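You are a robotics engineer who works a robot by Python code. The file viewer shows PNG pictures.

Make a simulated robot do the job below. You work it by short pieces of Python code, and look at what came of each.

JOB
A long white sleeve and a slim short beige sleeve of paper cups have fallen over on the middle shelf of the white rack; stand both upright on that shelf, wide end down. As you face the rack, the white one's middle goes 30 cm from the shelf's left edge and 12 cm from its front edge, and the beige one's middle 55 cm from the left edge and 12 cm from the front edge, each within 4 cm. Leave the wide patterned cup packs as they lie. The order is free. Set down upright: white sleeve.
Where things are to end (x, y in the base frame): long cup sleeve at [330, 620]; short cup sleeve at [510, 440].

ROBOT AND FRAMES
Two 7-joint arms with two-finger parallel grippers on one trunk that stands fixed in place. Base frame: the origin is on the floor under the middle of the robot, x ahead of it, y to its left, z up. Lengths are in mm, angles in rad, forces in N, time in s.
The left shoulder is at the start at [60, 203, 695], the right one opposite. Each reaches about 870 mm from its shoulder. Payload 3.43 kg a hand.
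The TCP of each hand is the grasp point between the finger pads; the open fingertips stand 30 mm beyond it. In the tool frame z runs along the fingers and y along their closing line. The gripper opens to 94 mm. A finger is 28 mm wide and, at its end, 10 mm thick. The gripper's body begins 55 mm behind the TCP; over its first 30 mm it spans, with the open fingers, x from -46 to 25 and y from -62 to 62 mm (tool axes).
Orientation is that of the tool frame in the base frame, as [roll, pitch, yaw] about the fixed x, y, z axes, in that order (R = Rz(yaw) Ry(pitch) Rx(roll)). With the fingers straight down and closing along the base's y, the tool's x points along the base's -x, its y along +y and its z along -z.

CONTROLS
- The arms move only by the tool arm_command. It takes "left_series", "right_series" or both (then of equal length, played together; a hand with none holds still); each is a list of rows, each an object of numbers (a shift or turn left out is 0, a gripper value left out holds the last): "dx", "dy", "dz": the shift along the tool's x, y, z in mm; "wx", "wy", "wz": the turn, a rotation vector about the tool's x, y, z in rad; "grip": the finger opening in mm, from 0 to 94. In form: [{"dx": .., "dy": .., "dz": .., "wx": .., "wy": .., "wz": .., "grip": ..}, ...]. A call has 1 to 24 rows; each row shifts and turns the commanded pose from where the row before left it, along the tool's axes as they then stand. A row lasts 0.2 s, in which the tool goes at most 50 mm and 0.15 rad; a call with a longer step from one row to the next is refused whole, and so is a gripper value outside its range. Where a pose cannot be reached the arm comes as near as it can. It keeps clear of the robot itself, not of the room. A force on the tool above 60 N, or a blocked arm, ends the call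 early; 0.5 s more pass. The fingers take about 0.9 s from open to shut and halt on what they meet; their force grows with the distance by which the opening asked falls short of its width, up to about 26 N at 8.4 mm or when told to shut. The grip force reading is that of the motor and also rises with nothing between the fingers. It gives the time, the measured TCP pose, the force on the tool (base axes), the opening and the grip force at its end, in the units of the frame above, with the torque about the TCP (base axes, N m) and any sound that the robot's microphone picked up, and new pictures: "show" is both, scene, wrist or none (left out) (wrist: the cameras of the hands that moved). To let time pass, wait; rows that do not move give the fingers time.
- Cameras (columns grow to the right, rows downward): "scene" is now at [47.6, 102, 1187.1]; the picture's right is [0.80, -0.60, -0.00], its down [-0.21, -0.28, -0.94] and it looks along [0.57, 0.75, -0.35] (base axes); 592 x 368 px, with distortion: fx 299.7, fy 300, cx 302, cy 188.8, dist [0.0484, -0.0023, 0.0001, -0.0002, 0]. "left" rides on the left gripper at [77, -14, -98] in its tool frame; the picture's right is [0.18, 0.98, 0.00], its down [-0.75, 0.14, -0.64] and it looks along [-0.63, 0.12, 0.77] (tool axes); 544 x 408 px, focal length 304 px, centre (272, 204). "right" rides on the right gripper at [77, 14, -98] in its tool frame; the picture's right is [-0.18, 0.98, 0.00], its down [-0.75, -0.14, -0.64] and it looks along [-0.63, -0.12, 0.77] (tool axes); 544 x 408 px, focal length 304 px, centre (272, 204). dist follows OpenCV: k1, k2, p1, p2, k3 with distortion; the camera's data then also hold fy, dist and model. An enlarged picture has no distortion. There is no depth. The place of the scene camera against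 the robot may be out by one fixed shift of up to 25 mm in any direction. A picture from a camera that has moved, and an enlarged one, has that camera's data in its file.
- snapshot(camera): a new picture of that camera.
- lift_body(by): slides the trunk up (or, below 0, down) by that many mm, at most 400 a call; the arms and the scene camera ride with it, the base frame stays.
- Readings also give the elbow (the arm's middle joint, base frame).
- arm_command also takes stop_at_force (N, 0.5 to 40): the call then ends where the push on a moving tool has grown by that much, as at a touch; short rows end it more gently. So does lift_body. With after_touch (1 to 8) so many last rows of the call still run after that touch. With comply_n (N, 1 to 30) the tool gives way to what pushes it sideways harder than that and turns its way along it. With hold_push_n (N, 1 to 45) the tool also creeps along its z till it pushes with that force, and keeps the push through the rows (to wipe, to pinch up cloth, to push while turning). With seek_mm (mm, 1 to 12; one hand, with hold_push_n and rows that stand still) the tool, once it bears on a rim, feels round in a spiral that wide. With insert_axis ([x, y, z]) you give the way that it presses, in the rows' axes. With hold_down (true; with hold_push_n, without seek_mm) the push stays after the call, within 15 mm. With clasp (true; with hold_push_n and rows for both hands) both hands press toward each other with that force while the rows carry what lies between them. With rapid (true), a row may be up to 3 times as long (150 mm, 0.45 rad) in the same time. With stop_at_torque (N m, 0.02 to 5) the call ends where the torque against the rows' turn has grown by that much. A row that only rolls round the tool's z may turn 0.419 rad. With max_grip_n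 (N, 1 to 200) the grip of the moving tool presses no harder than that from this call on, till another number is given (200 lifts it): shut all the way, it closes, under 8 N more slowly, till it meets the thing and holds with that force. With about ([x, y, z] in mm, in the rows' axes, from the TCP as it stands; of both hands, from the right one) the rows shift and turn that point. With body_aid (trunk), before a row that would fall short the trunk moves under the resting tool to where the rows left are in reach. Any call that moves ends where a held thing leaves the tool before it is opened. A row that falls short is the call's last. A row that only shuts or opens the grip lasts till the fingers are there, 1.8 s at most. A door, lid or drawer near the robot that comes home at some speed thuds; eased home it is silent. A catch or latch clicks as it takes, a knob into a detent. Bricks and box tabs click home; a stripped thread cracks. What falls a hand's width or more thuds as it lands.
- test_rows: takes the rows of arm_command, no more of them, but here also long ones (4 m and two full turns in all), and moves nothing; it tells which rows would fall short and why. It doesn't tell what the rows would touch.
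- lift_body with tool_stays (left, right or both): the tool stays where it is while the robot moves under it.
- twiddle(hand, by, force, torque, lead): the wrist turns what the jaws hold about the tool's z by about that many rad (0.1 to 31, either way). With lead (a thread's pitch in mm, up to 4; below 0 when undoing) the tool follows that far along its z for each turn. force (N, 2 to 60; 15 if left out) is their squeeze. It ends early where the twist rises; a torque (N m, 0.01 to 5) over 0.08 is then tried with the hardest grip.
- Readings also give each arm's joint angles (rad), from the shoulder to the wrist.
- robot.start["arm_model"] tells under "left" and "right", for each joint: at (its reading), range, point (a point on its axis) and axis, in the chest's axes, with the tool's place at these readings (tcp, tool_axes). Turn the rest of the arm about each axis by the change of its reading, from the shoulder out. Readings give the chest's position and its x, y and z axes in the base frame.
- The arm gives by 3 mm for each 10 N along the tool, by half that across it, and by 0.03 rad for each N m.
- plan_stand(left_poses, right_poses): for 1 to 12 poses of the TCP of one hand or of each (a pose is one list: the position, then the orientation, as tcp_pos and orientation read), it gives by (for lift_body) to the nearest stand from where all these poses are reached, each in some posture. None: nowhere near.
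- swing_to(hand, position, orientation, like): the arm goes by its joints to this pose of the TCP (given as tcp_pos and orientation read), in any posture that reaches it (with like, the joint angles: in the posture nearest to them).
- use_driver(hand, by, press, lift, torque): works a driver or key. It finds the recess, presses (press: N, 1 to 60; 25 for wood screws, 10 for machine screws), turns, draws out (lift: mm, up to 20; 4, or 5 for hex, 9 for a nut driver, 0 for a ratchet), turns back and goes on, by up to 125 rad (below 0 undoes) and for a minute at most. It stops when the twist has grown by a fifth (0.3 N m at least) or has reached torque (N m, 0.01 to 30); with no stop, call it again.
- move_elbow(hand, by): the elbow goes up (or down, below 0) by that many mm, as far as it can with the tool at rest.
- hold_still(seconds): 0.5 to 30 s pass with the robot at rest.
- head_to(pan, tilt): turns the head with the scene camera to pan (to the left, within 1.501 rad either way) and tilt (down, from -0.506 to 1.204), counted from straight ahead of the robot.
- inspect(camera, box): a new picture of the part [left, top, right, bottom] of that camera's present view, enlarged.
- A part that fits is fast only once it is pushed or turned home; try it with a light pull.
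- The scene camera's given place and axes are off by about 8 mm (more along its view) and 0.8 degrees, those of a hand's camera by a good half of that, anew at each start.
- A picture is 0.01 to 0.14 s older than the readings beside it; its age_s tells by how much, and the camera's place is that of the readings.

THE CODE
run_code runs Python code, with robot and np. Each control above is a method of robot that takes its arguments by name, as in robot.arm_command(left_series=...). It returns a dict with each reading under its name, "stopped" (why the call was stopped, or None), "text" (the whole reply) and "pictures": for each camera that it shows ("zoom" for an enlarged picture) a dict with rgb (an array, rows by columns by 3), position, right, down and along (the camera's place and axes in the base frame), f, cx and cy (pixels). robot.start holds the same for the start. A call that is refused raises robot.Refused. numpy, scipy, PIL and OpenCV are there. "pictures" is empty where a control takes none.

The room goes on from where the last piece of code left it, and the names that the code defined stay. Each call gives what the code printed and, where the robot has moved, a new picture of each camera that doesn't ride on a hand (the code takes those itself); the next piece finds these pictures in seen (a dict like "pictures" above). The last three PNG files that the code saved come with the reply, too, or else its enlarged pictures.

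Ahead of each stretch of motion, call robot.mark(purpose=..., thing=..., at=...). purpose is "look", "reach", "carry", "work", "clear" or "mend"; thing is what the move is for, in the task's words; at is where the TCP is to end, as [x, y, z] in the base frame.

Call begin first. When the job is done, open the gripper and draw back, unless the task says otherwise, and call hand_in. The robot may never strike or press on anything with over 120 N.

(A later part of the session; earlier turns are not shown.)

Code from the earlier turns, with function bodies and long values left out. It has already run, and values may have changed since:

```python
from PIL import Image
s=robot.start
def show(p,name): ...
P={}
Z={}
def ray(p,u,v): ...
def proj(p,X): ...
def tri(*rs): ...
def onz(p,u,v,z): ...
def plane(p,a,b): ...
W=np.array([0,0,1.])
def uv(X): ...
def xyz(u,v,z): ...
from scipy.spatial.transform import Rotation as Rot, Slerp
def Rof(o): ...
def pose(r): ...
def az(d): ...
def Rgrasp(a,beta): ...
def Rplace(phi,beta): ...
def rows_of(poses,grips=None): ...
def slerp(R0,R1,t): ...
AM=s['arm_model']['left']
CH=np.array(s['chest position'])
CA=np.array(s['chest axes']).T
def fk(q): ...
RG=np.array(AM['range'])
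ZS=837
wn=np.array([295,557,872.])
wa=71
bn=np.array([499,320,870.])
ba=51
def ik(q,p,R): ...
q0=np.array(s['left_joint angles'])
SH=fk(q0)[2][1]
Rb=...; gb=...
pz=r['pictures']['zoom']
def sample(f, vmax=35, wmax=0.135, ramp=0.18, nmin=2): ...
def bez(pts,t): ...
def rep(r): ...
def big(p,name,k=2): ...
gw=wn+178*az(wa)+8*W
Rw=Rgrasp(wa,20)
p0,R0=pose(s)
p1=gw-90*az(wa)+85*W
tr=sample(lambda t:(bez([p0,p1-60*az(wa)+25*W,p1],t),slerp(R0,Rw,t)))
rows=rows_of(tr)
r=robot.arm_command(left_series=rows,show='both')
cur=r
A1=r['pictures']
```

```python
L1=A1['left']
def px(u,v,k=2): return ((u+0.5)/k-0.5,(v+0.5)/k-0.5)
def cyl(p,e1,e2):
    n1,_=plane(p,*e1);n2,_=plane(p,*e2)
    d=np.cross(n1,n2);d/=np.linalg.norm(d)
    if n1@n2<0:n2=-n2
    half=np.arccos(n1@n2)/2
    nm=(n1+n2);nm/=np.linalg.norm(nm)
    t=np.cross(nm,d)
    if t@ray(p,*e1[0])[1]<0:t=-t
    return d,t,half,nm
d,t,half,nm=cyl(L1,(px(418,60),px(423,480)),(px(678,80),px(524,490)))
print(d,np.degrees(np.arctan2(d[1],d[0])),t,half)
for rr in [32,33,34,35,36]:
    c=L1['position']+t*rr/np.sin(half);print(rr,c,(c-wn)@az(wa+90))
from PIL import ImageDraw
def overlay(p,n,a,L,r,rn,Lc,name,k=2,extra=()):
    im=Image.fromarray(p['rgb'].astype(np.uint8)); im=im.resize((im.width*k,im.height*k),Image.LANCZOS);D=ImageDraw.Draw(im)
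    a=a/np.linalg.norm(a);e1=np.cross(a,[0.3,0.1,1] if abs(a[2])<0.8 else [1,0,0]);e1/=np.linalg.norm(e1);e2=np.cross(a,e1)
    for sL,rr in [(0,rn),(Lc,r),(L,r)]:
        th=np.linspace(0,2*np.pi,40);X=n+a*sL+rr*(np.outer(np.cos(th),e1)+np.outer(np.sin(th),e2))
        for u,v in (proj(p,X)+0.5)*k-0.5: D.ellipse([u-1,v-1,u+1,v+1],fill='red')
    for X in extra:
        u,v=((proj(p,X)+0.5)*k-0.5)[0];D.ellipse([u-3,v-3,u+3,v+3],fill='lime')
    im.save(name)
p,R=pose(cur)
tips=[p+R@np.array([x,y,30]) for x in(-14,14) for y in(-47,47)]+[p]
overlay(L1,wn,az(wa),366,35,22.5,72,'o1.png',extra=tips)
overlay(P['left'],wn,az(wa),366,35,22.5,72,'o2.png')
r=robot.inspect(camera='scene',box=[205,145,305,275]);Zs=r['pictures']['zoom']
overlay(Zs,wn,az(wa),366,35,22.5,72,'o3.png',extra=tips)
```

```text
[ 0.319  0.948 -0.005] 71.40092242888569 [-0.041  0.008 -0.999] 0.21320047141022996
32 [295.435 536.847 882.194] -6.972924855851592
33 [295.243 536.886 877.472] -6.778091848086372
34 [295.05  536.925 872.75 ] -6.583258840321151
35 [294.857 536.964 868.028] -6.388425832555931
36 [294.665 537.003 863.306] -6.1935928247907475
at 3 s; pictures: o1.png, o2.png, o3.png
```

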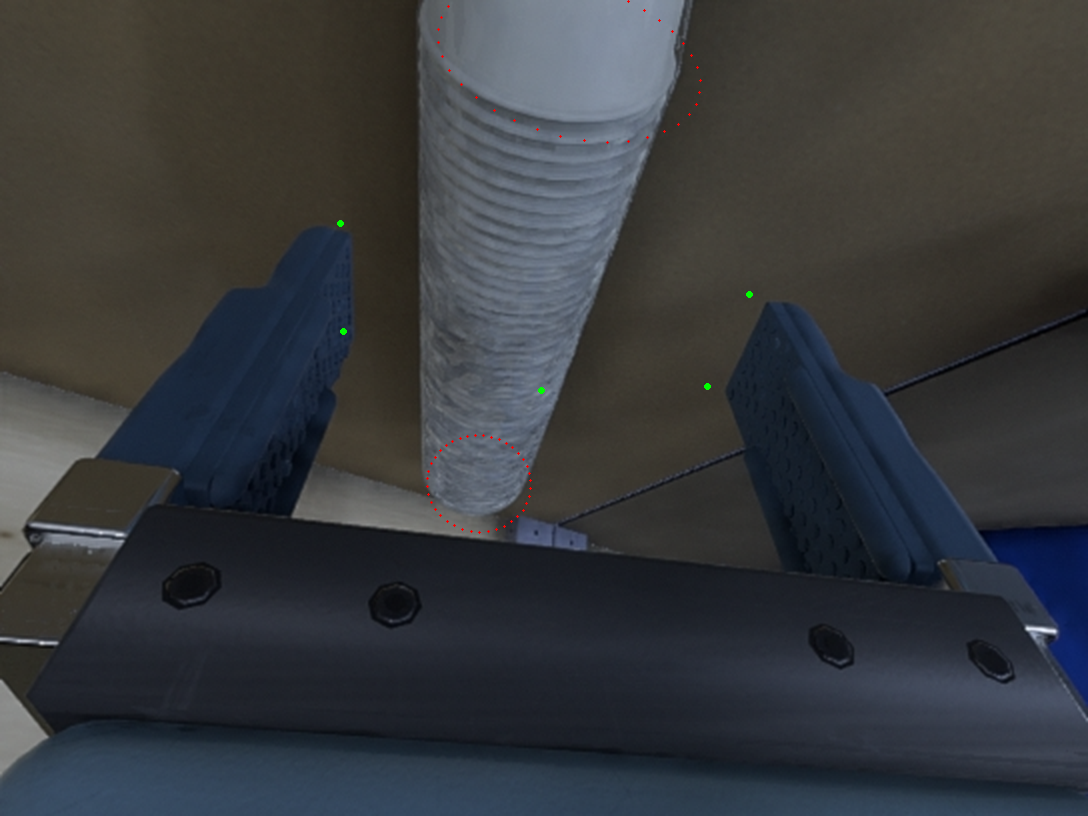

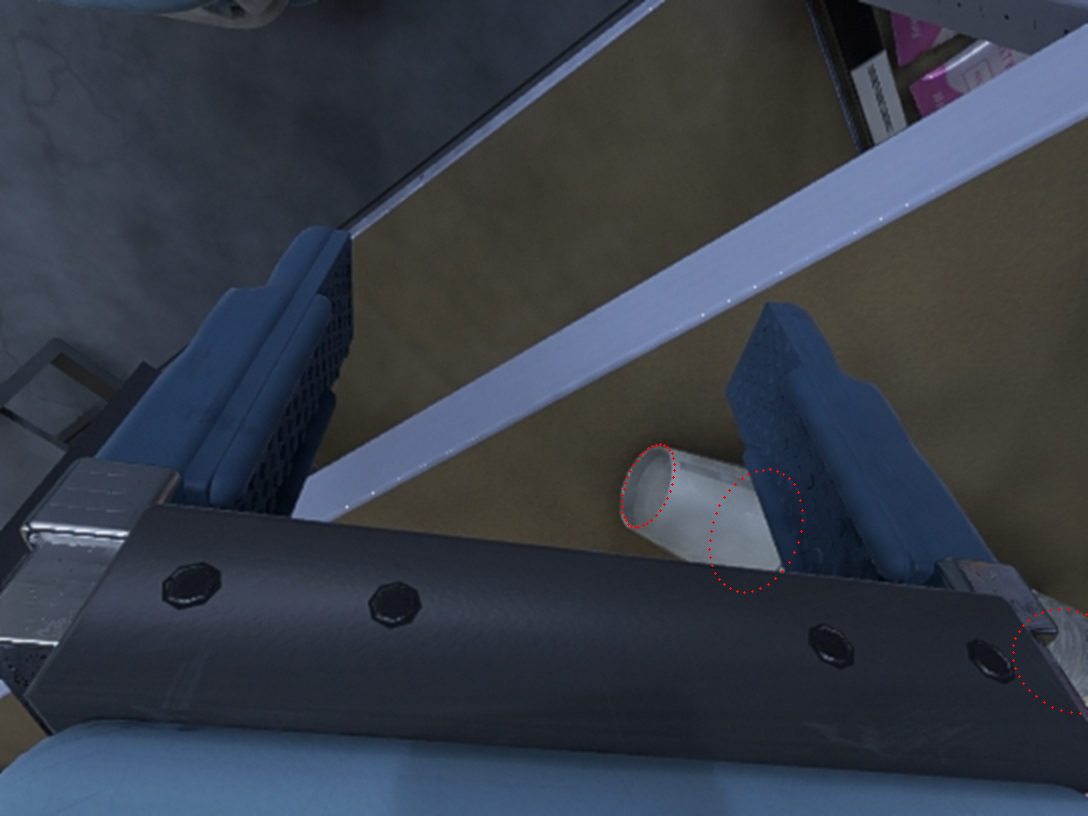

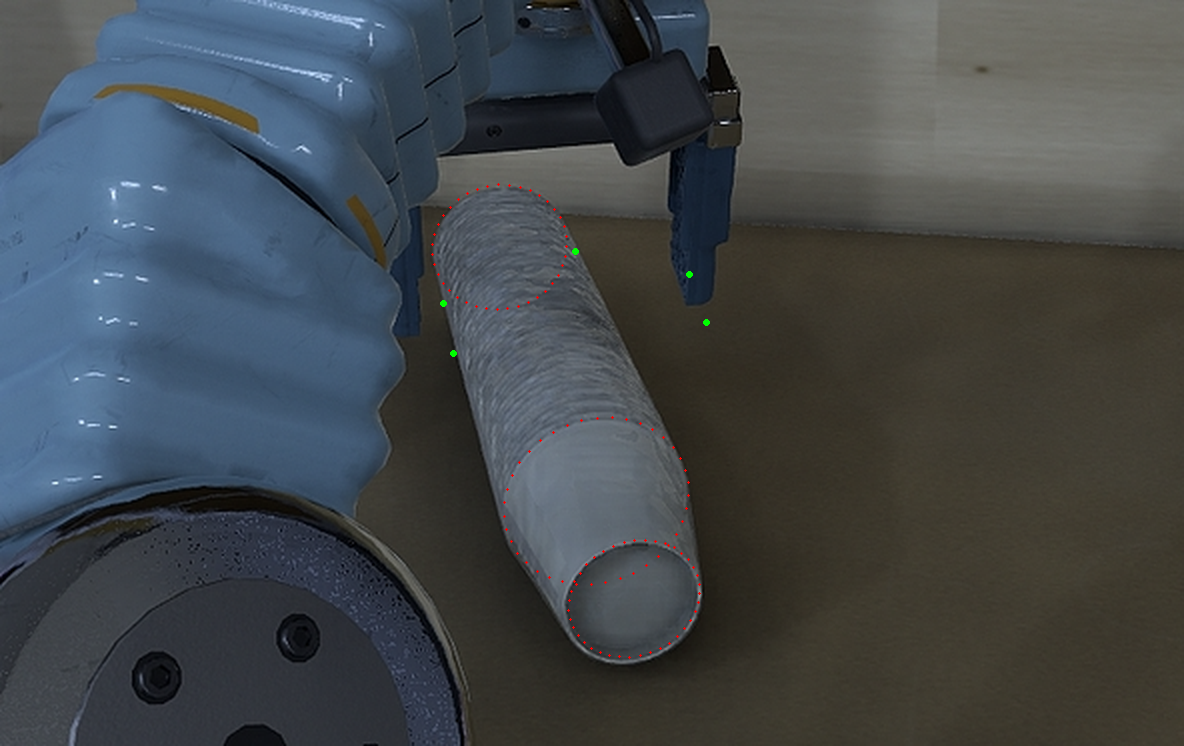

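```python
from scipy.optimize import least_squares
def corr(p,c):
    M=np.stack([p['right'],p['down'],p['along']],1);M2=M@Rot.from_rotvec(c[3:]).as_matrix()
    q=dict(p);q['position']=np.array(p['position'])+M@c[:3];q['right'],q['down'],q['along']=M2.T
    return q
def r_circ(p,pts,C,a,r):
    e1=np.cross(a,[0.3,0.1,1] if abs(a[2])<0.8 else [1,0,0]);e1/=np.linalg.norm(e1);e2=np.cross(a,e1)
    th=np.linspace(0,2*np.pi,121);Q=proj(p,C+r*(np.outer(np.cos(th),e1)+np.outer(np.sin(th),e2)));c=Q.mean(0)
    out=[]
    for x in pts:
        x=np.array(x);A=Q[:-1];B=Q[1:]-A;t=np.clip(((x-A)*B).sum(1)/(B*B).sum(1),0,1);F=A+B*t[:,None];dd=np.linalg.norm(F-x,axis=1);i=dd.argmin()
        out.append(dd[i]*np.sign((x-F[i])@(F[i]-c)))
    return np.array(out)
def r_line(p,pts,C,a,r=0):
    out=[]
    for x in pts:
        o,d=ray(p,*x);n=np.cross(d,a);n/=np.linalg.norm(n);dist=(C-o)@n
        t=np.linalg.lstsq(np.stack([d,-a],1),C-o,rcond=None)[0][0]
        out.append(((abs(dist)-r) if r else dist)/t*p['f'])
    return np.array(out)
def PX(l): return [px(*x) for x in l]
p_1,R_1=pose(cur)
tp=lambda x,y,p=p_1,R=R_1:p+R@np.array([x,y,30])
def res(x):
    cs,ch=x[:6],x[6:12];n=x[12:15];a=az(x[15]);L,r,rn,Lc,vf,vb,ang,hw,dzf=x[16:25]
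    zs=n[2]-r;u=az(ang-90);v=az(ang)
    l1=corr(L1,ch);l0=corr(P['left'],ch);l0z=corr(Z['wl'],ch);sz=corr(Zs,cs);s0=corr(P['scene'],cs)
    o=[cs[:3]/10,cs[3:]/0.01,ch[:3]/3,ch[3:]/0.006,[(hw-47)/1,(vf+120-np.array([420,530,0])@v)/5,dzf/2]]
    o.append((proj(l1,[tp(14,-hw),tp(-14,-hw),tp(14,hw),tp(-14,hw)])-np.array(PX([(351,233),(353,336),(767,302),(726,391)]))).ravel()/1.5)
    o.append((proj(sz,[tp(14,-hw),tp(-14,-hw),tp(14,hw)])-np.array(PX([(686,305),(671,257),(420,336)]))).ravel()/2.5)
    o.append(r_circ(l1,PX([(460,82),(520,113),(590,124),(650,107)]),n+Lc*a,a,r)/2)
    o.append(r_circ(l1,PX([(430,495),(470,515),(505,508)]),n+L*a,a,r))
    o.append(r_line(l1,PX([(418,60),(421,300),(423,480),(678,80),(601,285),(524,490)]),n,a,r))
    o.append(r_circ(l0z,[(190,95),(215,135),(200,205),(140,262),(110,215),(135,135)],n,a,rn)/4)
    o.append(r_circ(sz,PX([(635,541),(701,598),(628,664),(563,605)]),n,a,rn)/1.5)
    o.append(r_circ(sz,PX([(605,418),(520,460),(500,510),(688,490)]),n+Lc*a,a,r)/2)
    o.append(r_circ(sz,PX([(500,185),(435,240),(560,215)]),n+L*a,a,r)/1.5)
    o.append(r_line(l0,PX([(373,493),(704,315),(906,207)]),vf*v+(zs+dzf)*W,u)/1.5)
    o.append(r_line(s0,PX([(470,564),(1180,643),(0,524)]),vf*v+(zs+dzf)*W,u))
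    o.append(r_line(s0,PX([(460,363),(1030,394)]),vb*v+zs*W,u))
    o.append(r_line(l1,PX([(0,371),(128,408),(320,465),(420,492)]),vb*v+zs*W,u))
    return np.concatenate(o)
x0=np.r_[np.zeros(12),wn,71,366,35,22.5,72,552,1080,45,47,0]
sol=least_squares(res,x0,x_scale=np.r_[[10]*3,[.01]*3,[3]*3,[.006]*3,[3]*13],diff_step=None)
x=sol.x;sd=np.sqrt(np.diag(np.linalg.inv(sol.jac.T@sol.jac)))
print(x[:12]);print(x[12:]);print(sd[12:]);print(sol.fun.round(1))
CS,CHd=x[:6],x[6:12]
```

```text
[ 6.851  2.875 10.871 -0.004  0.001 -0.009 -2.874 -1.673 -0.012 -0.001
 -0.004  0.004]
[ 303.908  555.539  863.519   71.022  355.048   35.478   23.484   71.216
  551.311 1087.737   45.014   47.979    0.072]
[1.004 1.343 1.698 0.267 3.966 0.49  0.452 1.536 2.699 7.153 0.434 0.537
 1.804]
[ 0.7  0.3  1.1 -0.4  0.1 -0.9 -1.  -0.6 -0.  -0.1 -0.6  0.6  1.  -0.1
  0.   0.1 -0.6  0.2  0.6  0.3 -0.3 -0.6  0.6  0.   0.3 -0.1  0.2  0.4
  0.  -0.2  0.2  0.3 -0.5  0.8 -0.5 -0.3  0.2 -0.2 -0.4  0.2  0.2  0.2
 -0.4 -0.1  0.  -0.1 -0.1 -0.3  0.   0.3  0.5  0.1  0.1 -0.1  0.1 -0.2
  0.4 -0.4 -0.2 -0.  -0.1  0.   0.  -0.1  0.3 -0.2  0.   0.5  0.2  0.2
 -1. ]
at 3 s; pictures: none, as the robot has not moved
```

```python
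wn=x[12:15].copy();wa=71.1;LW=355;RW=35.5;ZS=828
gw=wn+181*az(wa)+6*W;Rw=Rgrasp(wa,20)
p0,R0=pose(cur);lat=az(wa+90)*((gw-p0)@az(wa+90))
tr=sample(lambda t:(bez([p0,p0+lat*1.3+35*az(wa)-15*W,gw-25*az(wa)+40*W,gw],t),slerp(R0,Rw,t)),vmax=22)
for p,_ in tr: print(np.array([(p-gw)@az(wa),(p-gw)@az(wa+90),p[2]]).round(1))
rows=rows_of(tr);tx=robot.test_rows(left_series=rows)['text'];print(len(rows),tx)
if 'every row' in tx:
    robot.mark(purpose='reach',thing='long white sleeve',at=[float(v) for v in gw])
    r=robot.arm_command(left_series=rows,show='wrist');rep(r);cur=r;A2=r['pictures'];big(A2['left'],'l2.png')
    print(gw)
    if r['stopped'] is None and np.linalg.norm(r['left_force'])<4 and np.linalg.norm(pose(r)[0]-gw)<6:
        r=robot.arm_command(left_series=[{'grip':0}],max_grip_n=18,show='both');rep(r);cur=r;A3=r['pictures'];big(A3['left'],'l3.png')
    r=robot.inspect(camera='scene',box=[205,145,305,275]);show(r['pictures']['zoom'],'s3.png')
```

```text
[-96.6   9.3 968.2]
[-87.9   6.6 963.9]
[-71.4   2.9 953. ]
[-56.3   0.9 940. ]
[-42.2   0.  925.7]
[-29.1  -0.3 910.4]
[-16.9  -0.2 894.5]
[ -5.4  -0.  878. ]
[  0.    0.  869.5]
8 every row is in reach
stopped None
{'clock': 5.4, 'left_tcp_pos': [363.2, 728.1, 868.4], 'left_orientation': [-3.141, 0.349, -1.901], 'left_force': [0.2, 0.0, -0.5], 'left_torque': [-0.02, -0.01, 0.02], 'left_grip_width': 93.9, 'left_finger_force': 0.1, 'left_joint angles': [1.218, 0.464, 0.941, 0.632, -0.925, 1.639, 0.454], 'left_elbow': [145.7, 448.1, 921.6], "left joints allow a turn about the tool's z of": [3.491, -2.618], 'chest position': [0.9, 1.2, 693.4]}
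[362.537 726.78  869.519]
stopped None
{'clock': 6.6, 'left_tcp_pos': [363.5, 727.8, 868.4], 'left_orientation': [3.141, 0.343, -1.902], 'left_force': [-0.7, 0.0, -0.5], 'left_mean force': [-0.04, -0.07, 0.2], 'left_torque': [-0.04, -0.02, -0.01], 'left_grip_width': 72.5, 'left_finger_force': 15.8, 'left_joint angles': [1.206, 0.469, 0.937, 0.618, -0.932, 1.649, 0.45], 'left_elbow': [150.8, 449.6, 922.1], "left joints allow a turn about the tool's z of": [3.491, -2.618], 'chest position': [0.9, 1.2, 693.4]}
at 7 s; pictures: scene, l2.png, l3.png, s3.png
```

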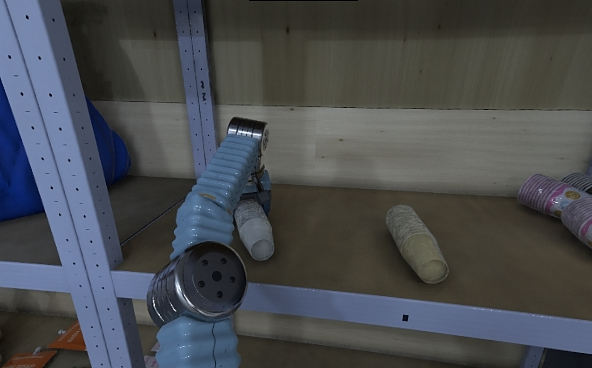

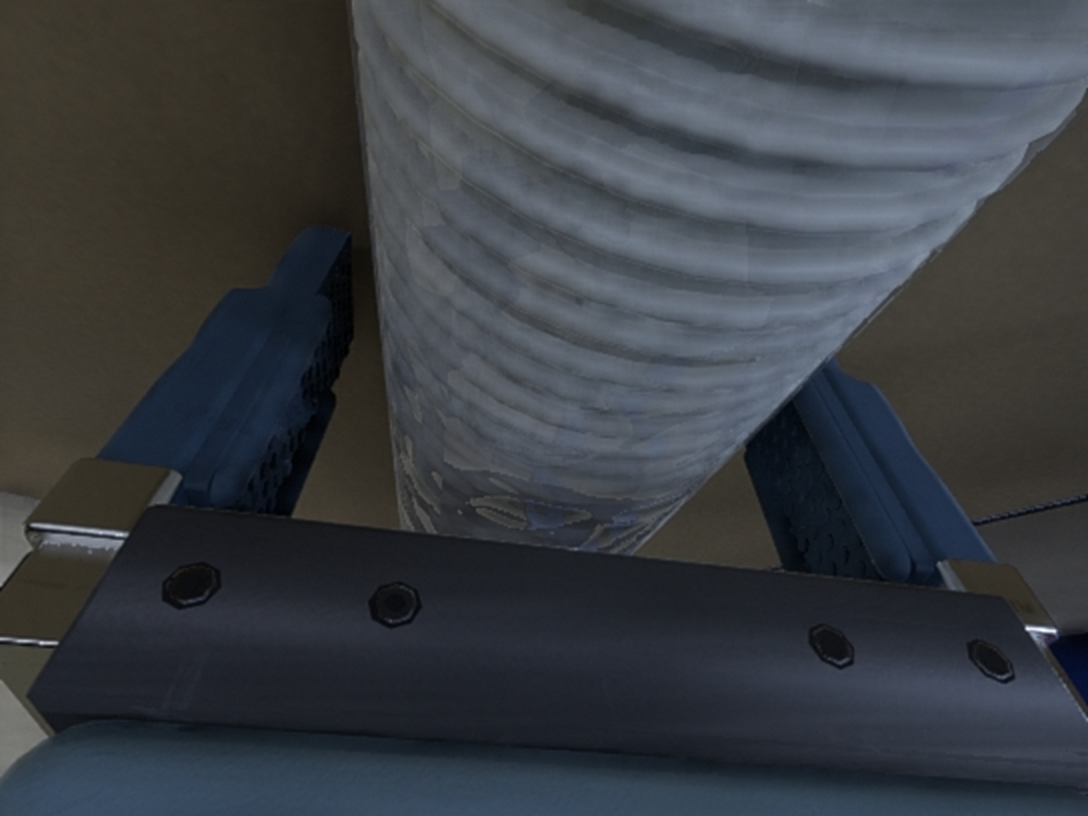

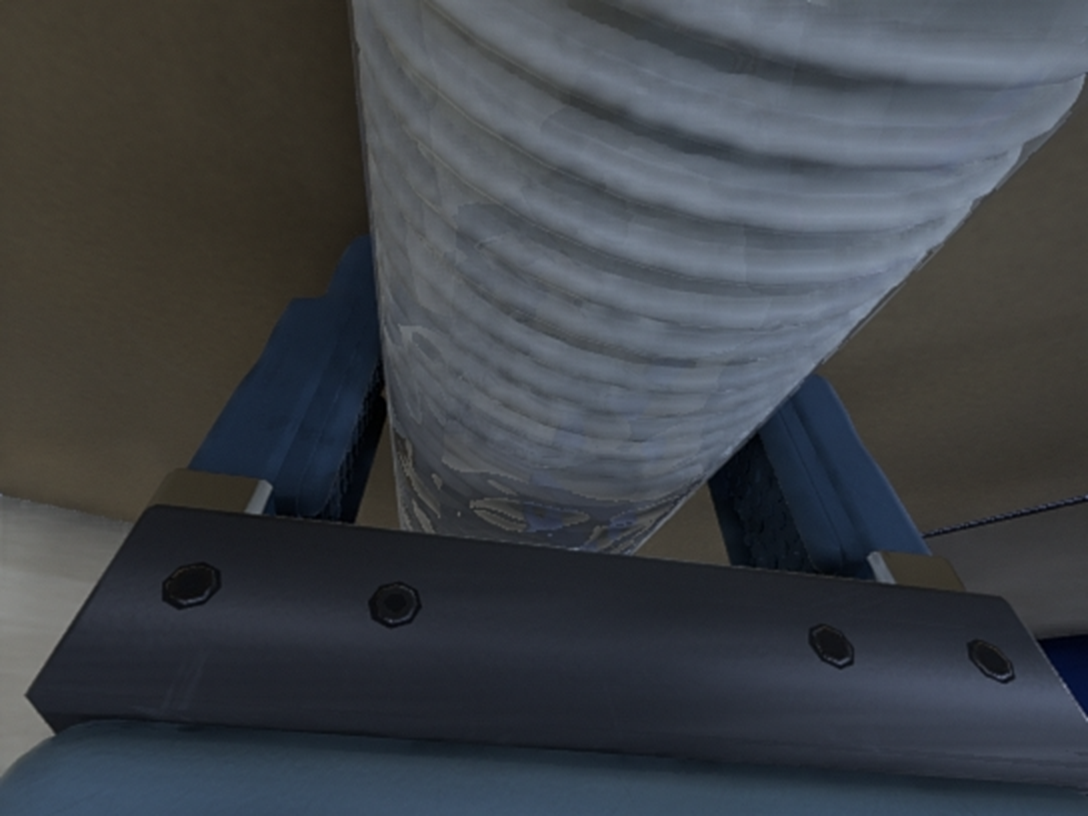

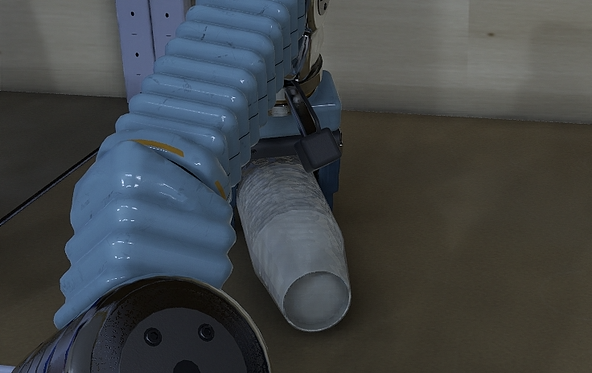

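```python
p0,R0=pose(cur)
a_t=R0.T@az(wa);e_t=R0.T@(wn+LW*az(wa)-p0);n_t=R0.T@(wn-p0)
beta=np.degrees(np.arcsin(a_t[2]));print(a_t,e_t,beta)
phw=25;Rpw=Rplace(phw,beta);print(Rpw@a_t)
pw=np.array([330,620,ZS])-Rpw@e_t;print(pw)
def sst(t): t=np.clip(t,0,1);return t*t*(3-2*t)
ph=pw+22*W
def f(t): return bez([p0,p0-35*az(wa)+70*W,ph+25*W,ph],t),slerp(R0,Rpw,sst((t-0.12)/0.88))
tr=sample(f,vmax=28,wmax=0.14)
def check(tr,q,a_t,e_t,n_t,r):
    for p,R in tr:
        a=R@a_t;e=p+R@e_t;n=p+R@n_t;q,er=ik(q,p,R);pts=fk(q)[2]
        print(uv(p).round(),'low',round(e[2]-r*np.hypot(a[0],a[1])-ZS),'wide',uv(e).round(),'nar',uv(n).round(),'wr',uv(pts[5]).round(),round(np.linalg.norm(pts[5]-SH)),'el',uv(pts[3]).round(),q.round(1),round(er,3))
check(tr,cur['left_joint angles'],a_t,e_t,n_t,RW)
rows=rows_of(tr);print(len(rows),robot.test_rows(left_series=rows)['text'])
```

```text
[-0.942  0.001  0.336] [-161.02     0.774   62.686] 19.652478694852956
[ 0.    -0.001 -1.   ]
[ 325.249  618.639 1000.723]
[-258.  772.  868.] low 0 wide [-334.  927.  864.] nar [-178.  608.  864.] wr [-227.  710. 1062.] 651 el [-210.  425.  919.] [ 1.2  0.5  0.9  0.6 -0.9  1.6  0.4] 0.0
[-255.  766.  881.] low 12 wide [-331.  921.  876.] nar [-175.  602.  876.] wr [-224.  704. 1074.] 653 el [-206.  424.  923.] [ 1.2  0.5  0.9  0.6 -0.9  1.7  0.4] 0.0
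[-249.  754.  905.] low 36 wide [-327.  907.  899.] nar [-167.  591.  901.] wr [-220.  692. 1098.] 657 el [-196.  424.  927.] [ 1.1  0.5  0.9  0.5 -1.   1.8  0.4] 0.0
[-243.  742.  925.] low 49 wide [-334.  889.  912.] nar [-148.  587.  929.] wr [-228.  681. 1120.] 664 el [-167.  444.  916.] [ 1.   0.5  0.9  0.2 -1.   1.9  0.4] 0.001
[-240.  735.  938.] low 52 wide [-342.  872.  916.] nar [-131.  589.  951.] wr [-238.  669. 1130.] 664 el [-171.  438.  921.] [ 1.   0.5  0.9  0.2 -1.   1.9  0.6] 0.005
[-237.  729.  948.] low 53 wide [-349.  856.  916.] nar [-116.  594.  973.] wr [-248.  659. 1138.] 664 el [-177.  432.  925.] [ 1.   0.5  1.   0.2 -0.9  1.9  0.7] 0.007
[-234.  723.  957.] low 51 wide [-354.  840.  913.] nar [-105.  600.  994.] wr [-259.  650. 1144.] 664 el [-182.  428.  928.] [ 1.1  0.5  1.   0.2 -0.9  1.9  0.8] 0.008
[-232.  718.  965.] low 48 wide [-357.  824.  909.] nar [ -96.  607. 1015.] wr [-270.  642. 1148.] 664 el [-188.  423.  931.] [ 1.1  0.5  1.   0.2 -0.8  1.9  0.9] 0.008
[-230.  714.  972.] low 43 wide [-358.  807.  904.] nar [ -89.  616. 1035.] wr [-280.  634. 1152.] 664 el [-194.  419.  933.] [ 1.1  0.4  1.1  0.2 -0.7  1.9  1.1] 0.005
[-227.  709.  979.] low 39 wide [-356.  791.  898.] nar [ -86.  624. 1056.] wr [-290.  626. 1155.] 664 el [-199.  415.  934.] [ 1.2  0.4  1.1  0.2 -0.7  1.9  1.2] 0.001
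[-225.  705.  985.] low 34 wide [-352.  775.  892.] nar [ -85.  633. 1076.] wr [-293.  621. 1155.] 661 el [-175.  430.  928.] [ 1.   0.5  1.1  0.  -0.7  2.   1.3] 0.009
[-223.  701.  991.] low 29 wide [-346.  760.  885.] nar [ -87.  641. 1096.] wr [-273.  632. 1152.] 661 el [-164.  434.  927.] [ 1.   0.5  1.1  0.  -0.7  2.   1.4] 0.052
[-222.  697.  997.] low 24 wide [-338.  745.  879.] nar [ -91.  649. 1115.] wr [-241.  645. 1150.] 661 el [-146.  439.  926.] [ 0.9  0.5  1.   0.  -0.8  2.   1.4] 0.106
[-220.  693. 1002.] low 21 wide [-328.  732.  873.] nar [ -98.  657. 1133.] wr [-190.  661. 1148.] 661 el [-118.  444.  925.] [ 0.7  0.5  1.   0.  -0.8  2.   1.5] 0.18
[-218.  689. 1007.] low 18 wide [-315.  719.  867.] nar [-107.  663. 1150.] wr [-108.  674. 1143.] 661 el [-74. 447. 921.] [ 0.5  0.6  0.9  0.  -0.9  2.   1.4] 0.287
[-216.  686. 1012.] low 16 wide [-301.  708.  863.] nar [-119.  668. 1165.] wr [  30.  673. 1124.] 661 el [ -2. 440. 909.] [ 0.2  0.7  0.7  0.  -1.1  2.   1.3] 0.46
[-215.  682. 1016.] low 16 wide [-286.  697.  859.] nar [-132.  673. 1178.] wr [ 280.  609. 1034.] 661 el [123. 396. 857.] [-0.1  1.   0.6  0.  -1.2  2.   1. ] 0.791
[-213.  679. 1020.] low 16 wide [-269.  689.  856.] nar [-147.  675. 1189.] wr [548. 310. 647.] 661 el [238. 235. 644.] [-0.5  1.8  0.2  0.  -1.5  2.  -0.6] 1.001
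[-211.  675. 1023.] low 18 wide [-251.  682.  855.] nar [-163.  676. 1199.] wr [519. 291. 487.] 661 el [215. 231. 559.] [-0.5  2.1 -0.   0.  -1.8  1.6 -3. ] 1.004
[-210.  672. 1025.] low 21 wide [-233.  676.  854.] nar [-180.  676. 1205.] wr [529. 252. 500.] 661 el [221. 204. 568.] [-0.6  2.1  0.2  0.  -1.5  1.4 -3. ] 1.077
[-208.  669. 1026.] low 24 wide [-214.  673.  854.] nar [-197.  674. 1208.] wr [502. -58. 573.] 661 el [203.  48. 605.] [-1.1  2.1  0.3  0.  -1.5  1.8 -3. ] 1.157
[-207.  667. 1023.] low 22 wide [-205.  672.  850.] nar [-205.  672. 1205.] wr [ 450. -164.  587.] 661 el [181.   6. 608.] [-1.3  2.1 -0.   0.  -1.8  2.  -3. ] 1.127
21 left hand would fall short: row 4, 5, 8 (row 4: the arm is stretched; short by 13.0 mm and 0.122 rad; another posture of the arm reaches the last pose; with body_aid the robot looks for a place from which the rows are in reach)
at 7 s; pictures: scene
```

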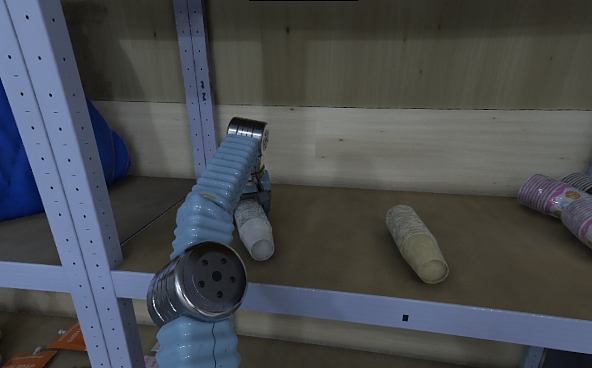

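```python
def f(t): return bez([p0,p0-85*az(wa)+75*W,ph-15*az(wa)+35*W,ph],t),slerp(R0,Rpw,sst((t-0.12)/0.88))
tr=sample(f,vmax=30,wmax=0.14)
check(tr,cur['left_joint angles'],a_t,e_t,n_t,RW)
rows=rows_of(tr);print(len(rows),robot.test_rows(left_series=rows)['text'])
```

```text
[-258.  772.  868.] low 0 wide [-334.  927.  864.] nar [-178.  608.  864.] wr [-227.  710. 1062.] 651 el [-210.  425.  919.] [ 1.2  0.5  0.9  0.6 -0.9  1.6  0.4] 0.0
[-253.  762.  878.] low 10 wide [-329.  917.  873.] nar [-173.  598.  873.] wr [-223.  700. 1071.] 648 el [-212.  415.  928.] [ 1.2  0.4  0.9  0.7 -0.9  1.6  0.5] 0.0
[-244.  744.  899.] low 31 wide [-321.  899.  894.] nar [-164.  580.  894.] wr [-214.  682. 1092.] 645 el [-210.  400.  943.] [ 1.3  0.4  1.   0.7 -0.9  1.7  0.5] 0.0
[-236.  727.  921.] low 48 wide [-321.  877.  911.] nar [-147.  568.  921.] wr [-214.  666. 1115.] 647 el [-207.  393.  950.] [ 1.3  0.3  1.   0.7 -0.8  1.7  0.5] 0.0
[-231.  716.  936.] low 55 wide [-328.  858.  918.] nar [-128.  566.  945.] wr [-223.  656. 1132.] 652 el [-204.  394.  951.] [ 1.2  0.3  1.   0.6 -0.8  1.8  0.6] 0.0
[-227.  709.  948.] low 57 wide [-334.  842.  920.] nar [-112.  569.  966.] wr [-233.  647. 1143.] 656 el [-203.  395.  951.] [ 1.2  0.4  1.   0.5 -0.7  1.8  0.7] 0.0
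[-224.  703.  957.] low 57 wide [-340.  825.  920.] nar [-99. 573. 987.] wr [-244.  639. 1151.] 658 el [-204.  395.  950.] [ 1.2  0.4  1.   0.5 -0.7  1.9  0.8] 0.0
[-222.  698.  966.] low 55 wide [-344.  810.  917.] nar [ -89.  580. 1008.] wr [-255.  631. 1157.] 659 el [-208.  390.  952.] [ 1.3  0.3  1.   0.5 -0.6  1.9  1. ] 0.0
[-220.  693.  973.] low 51 wide [-346.  794.  913.] nar [ -82.  588. 1028.] wr [-265.  622. 1160.] 658 el [-214.  382.  956.] [ 1.4  0.3  1.1  0.5 -0.5  1.8  1.1] 0.0
[-218.  689.  980.] low 47 wide [-346.  779.  908.] nar [ -77.  596. 1049.] wr [-274.  612. 1162.] 655 el [-221.  369.  962.] [ 1.5  0.3  1.1  0.6 -0.4  1.8  1.2] 0.0
[-216.  686.  987.] low 42 wide [-344.  764.  902.] nar [ -74.  605. 1069.] wr [-283.  602. 1162.] 651 el [-226.  354.  970.] [ 1.6  0.2  1.2  0.6 -0.2  1.7  1.3] 0.0
[-214.  683.  993.] low 38 wide [-340.  749.  896.] nar [ -75.  614. 1089.] wr [-290.  591. 1160.] 645 el [-227.  336.  979.] [ 1.8  0.2  1.2  0.7 -0.1  1.6  1.4] 0.0
[-213.  680.  999.] low 33 wide [-334.  736.  889.] nar [ -78.  623. 1108.] wr [-296.  580. 1157.] 638 el [-220.  319.  990.] [2.  0.1 1.2 0.8 0.1 1.6 1.4] 0.0
[-212.  677. 1004.] low 29 wide [-326.  723.  883.] nar [ -84.  632. 1126.] wr [-301.  568. 1154.] 629 el [-200.  306. 1003.] [2.2 0.  1.2 0.9 0.4 1.5 1.4] 0.0
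[-211.  674. 1009.] low 26 wide [-316.  711.  877.] nar [ -91.  640. 1143.] wr [-304.  557. 1149.] 620 el [-172.  300. 1013.] [ 2.3 -0.1  1.   1.   0.7  1.5  1.4] 0.0
[-210.  672. 1014.] low 23 wide [-305.  700.  872.] nar [-102.  648. 1159.] wr [-305.  545. 1143.] 610 el [-151.  295. 1019.] [ 2.3 -0.2  0.9  1.   0.9  1.5  1.4] 0.0
[-209.  670. 1018.] low 21 wide [-291.  691.  868.] nar [-114.  654. 1173.] wr [-304.  534. 1137.] 598 el [-133.  291. 1023.] [ 2.2 -0.2  0.8  1.1  1.   1.5  1.5] 0.0
[-208.  668. 1022.] low 21 wide [-277.  683.  864.] nar [-128.  660. 1185.] wr [-302.  523. 1131.] 586 el [-117.  286. 1025.] [ 2.2 -0.3  0.7  1.2  1.1  1.4  1.5] 0.0
[-207.  667. 1025.] low 21 wide [-261.  676.  861.] nar [-143.  664. 1196.] wr [-298.  512. 1124.] 574 el [-101.  281. 1027.] [ 2.2 -0.3  0.6  1.3  1.2  1.4  1.6] 0.0
[-207.  666. 1027.] low 23 wide [-245.  672.  859.] nar [-160.  667. 1204.] wr [-292.  503. 1117.] 561 el [ -86.  276. 1028.] [ 2.2 -0.4  0.6  1.4  1.3  1.4  1.6] 0.0
[-206.  665. 1029.] low 25 wide [-228.  669.  858.] nar [-177.  669. 1209.] wr [-285.  494. 1110.] 548 el [ -71.  271. 1029.] [ 2.2 -0.4  0.5  1.4  1.3  1.3  1.7] 0.0
[-206.  665. 1028.] low 26 wide [-212.  669.  856.] nar [-196.  670. 1210.] wr [-277.  487. 1101.] 535 el [ -57.  267. 1028.] [ 2.2 -0.5  0.5  1.5  1.4  1.3  1.8] 0.0
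[-207.  667. 1023.] low 22 wide [-205.  672.  850.] nar [-205.  672. 1205.] wr [-273.  486. 1092.] 526 el [ -52.  266. 1028.] [ 2.2 -0.5  0.5  1.5  1.4  1.2  1.8] 0.0
22 every row is in reach
at 7 s; pictures: scene
```

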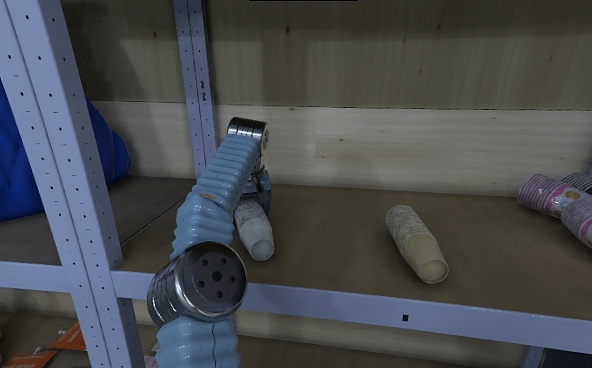

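```python
robot.mark(purpose='carry',thing='long white sleeve',at=[float(v) for v in pw])
r=robot.arm_command(left_series=rows,show='both');rep(r);cur=r;A4=r['pictures'];big(A4['left'],'l4.png')
p,R=pose(cur);print(R@a_t,p+R@e_t)
r=robot.inspect(camera='scene',box=[150,50,350,290]);Z4=r['pictures']['zoom']
overlay(corr(Z4,CS),p+R@n_t,R@a_t,LW,36,23.5,71,'o4.png')
```

```text
stopped None
{'clock': 11.4, 'left_tcp_pos': [325.2, 617.0, 1022.5], 'left_orientation': [-3.107, -1.234, 0.406], 'left_force': [0.0, 0.6, -2.1], 'left_torque': [0.0, 0.01, 0.02], 'left_grip_width': 72.5, 'left_finger_force': 15.9, 'left_joint angles': [1.876, -0.419, 0.398, 1.546, 1.276, 1.068, 1.827], 'left_elbow': [104.8, 219.0, 1035.2], "left joints allow a turn about the tool's z of": [5.061, -1.222], 'chest position': [0.7, 0.7, 693.7]}
[ 0.001  0.012 -1.   ] [330.109 620.628 849.815]
at 11 s; pictures: scene, l4.png, o4.png
```

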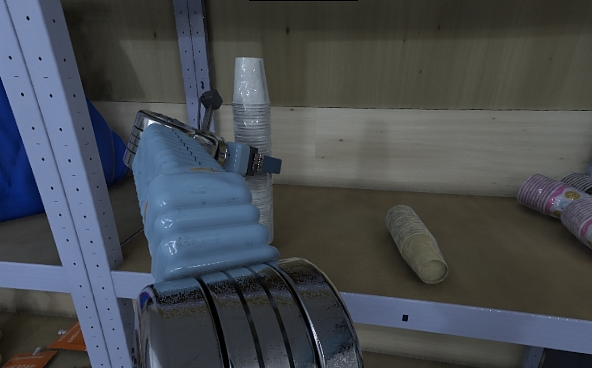

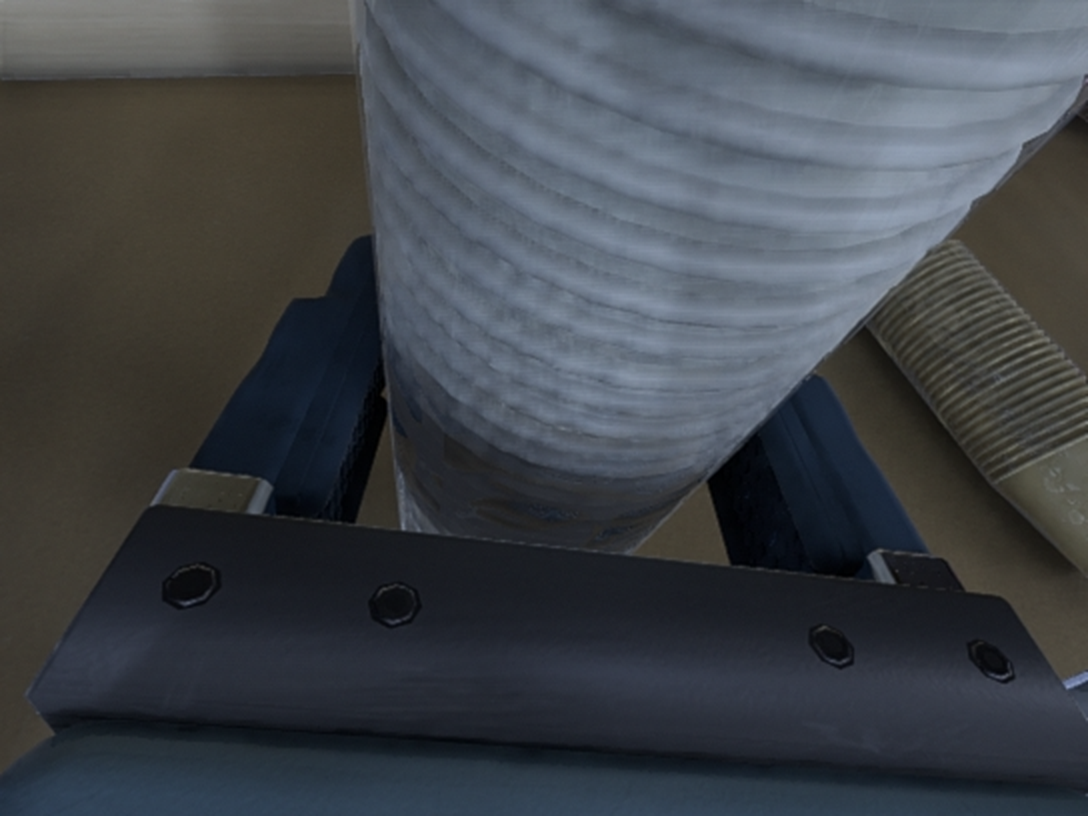

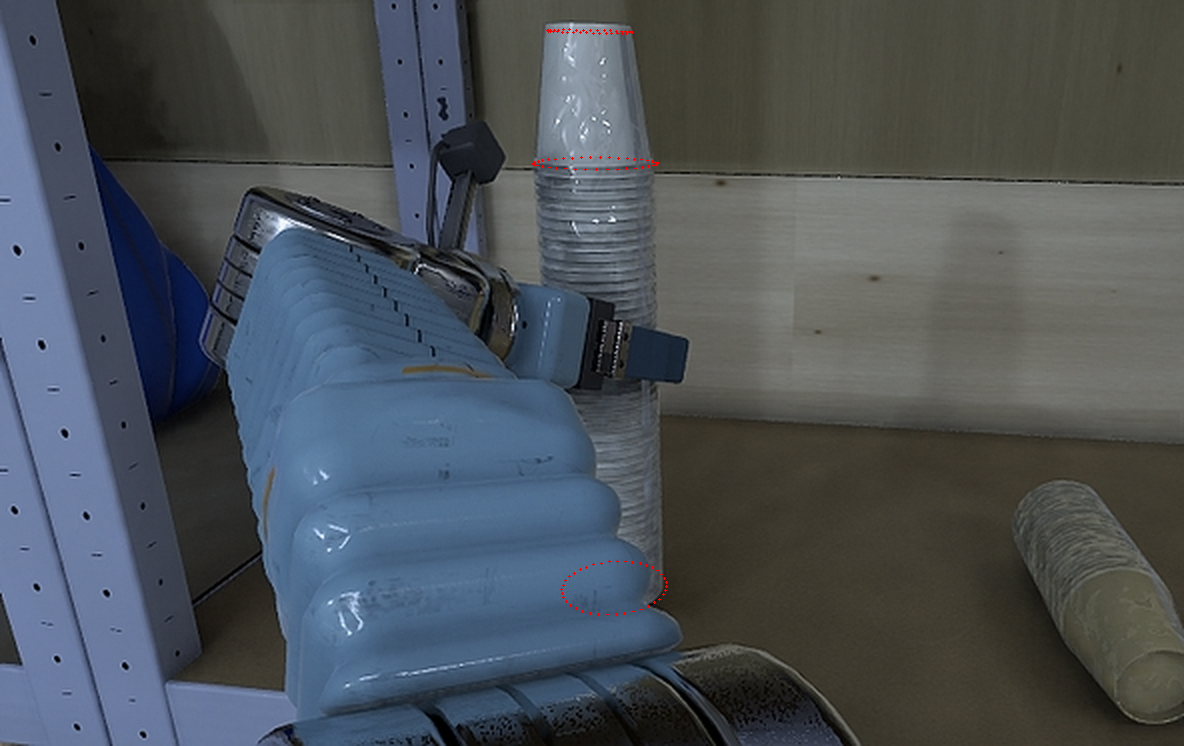

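```python
def lower(cur,a_t,e_t,tgt,steps):
    p0,R0=pose(cur);a=R0@a_t;w=np.cross(a,-W);R1=Rot.from_rotvec(w).as_matrix()@R0
    dxy=np.array([*tgt,0])-(p0+R1@e_t);dxy[2]=0
    tr=[(p0,R0)];z=0
    for i,st in enumerate(steps):
        z+=st;t=min(1,(i+1)/3);tr.append((p0+dxy*t-z*W,slerp(R0,R1,t)))
    return rows_of(tr)
rows=lower(cur,a_t,e_t,[330,620],[5,5,4,3]+[2]*9)
r=robot.arm_command(left_series=rows,stop_at_force=3,show='both');rep(r);cur=r
p,R=pose(cur);print(R@a_t,p+R@e_t);big(r['pictures']['left'],'l5.png');A5=r['pictures']
r=robot.inspect(camera='scene',box=[150,50,350,290]);Z5=r['pictures']['zoom']
overlay(corr(Z5,CS),p+R@n_t,R@a_t,LW,36,23.5,71,'o5.png')
```

```text
stopped stopped in row 7 (left hand): the force on the tool changed by as much as was asked; the commanded pose now lies on the row's line, as far along as the tool got
{'clock': 13.3, 'left_tcp_pos': [324.9, 619.8, 1003.4], 'left_orientation': [3.139, -1.227, 0.438], 'left_force': [-0.5, -1.0, 0.4], 'left_torque': [-0.06, 0.01, -0.01], 'left_grip_width': 72.5, 'left_finger_force': 16.3, 'left_joint angles': [1.859, -0.412, 0.396, 1.597, 1.286, 1.044, 1.785], 'left_elbow': [102.1, 224.3, 1037.1], "left joints allow a turn about the tool's z of": [4.887, -1.222], 'chest position': [-0.0, 1.7, 693.8]}
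[ 0.    -0.002 -1.   ] [329.591 620.962 830.674]
at 13 s; pictures: scene, l5.png, o5.png
```

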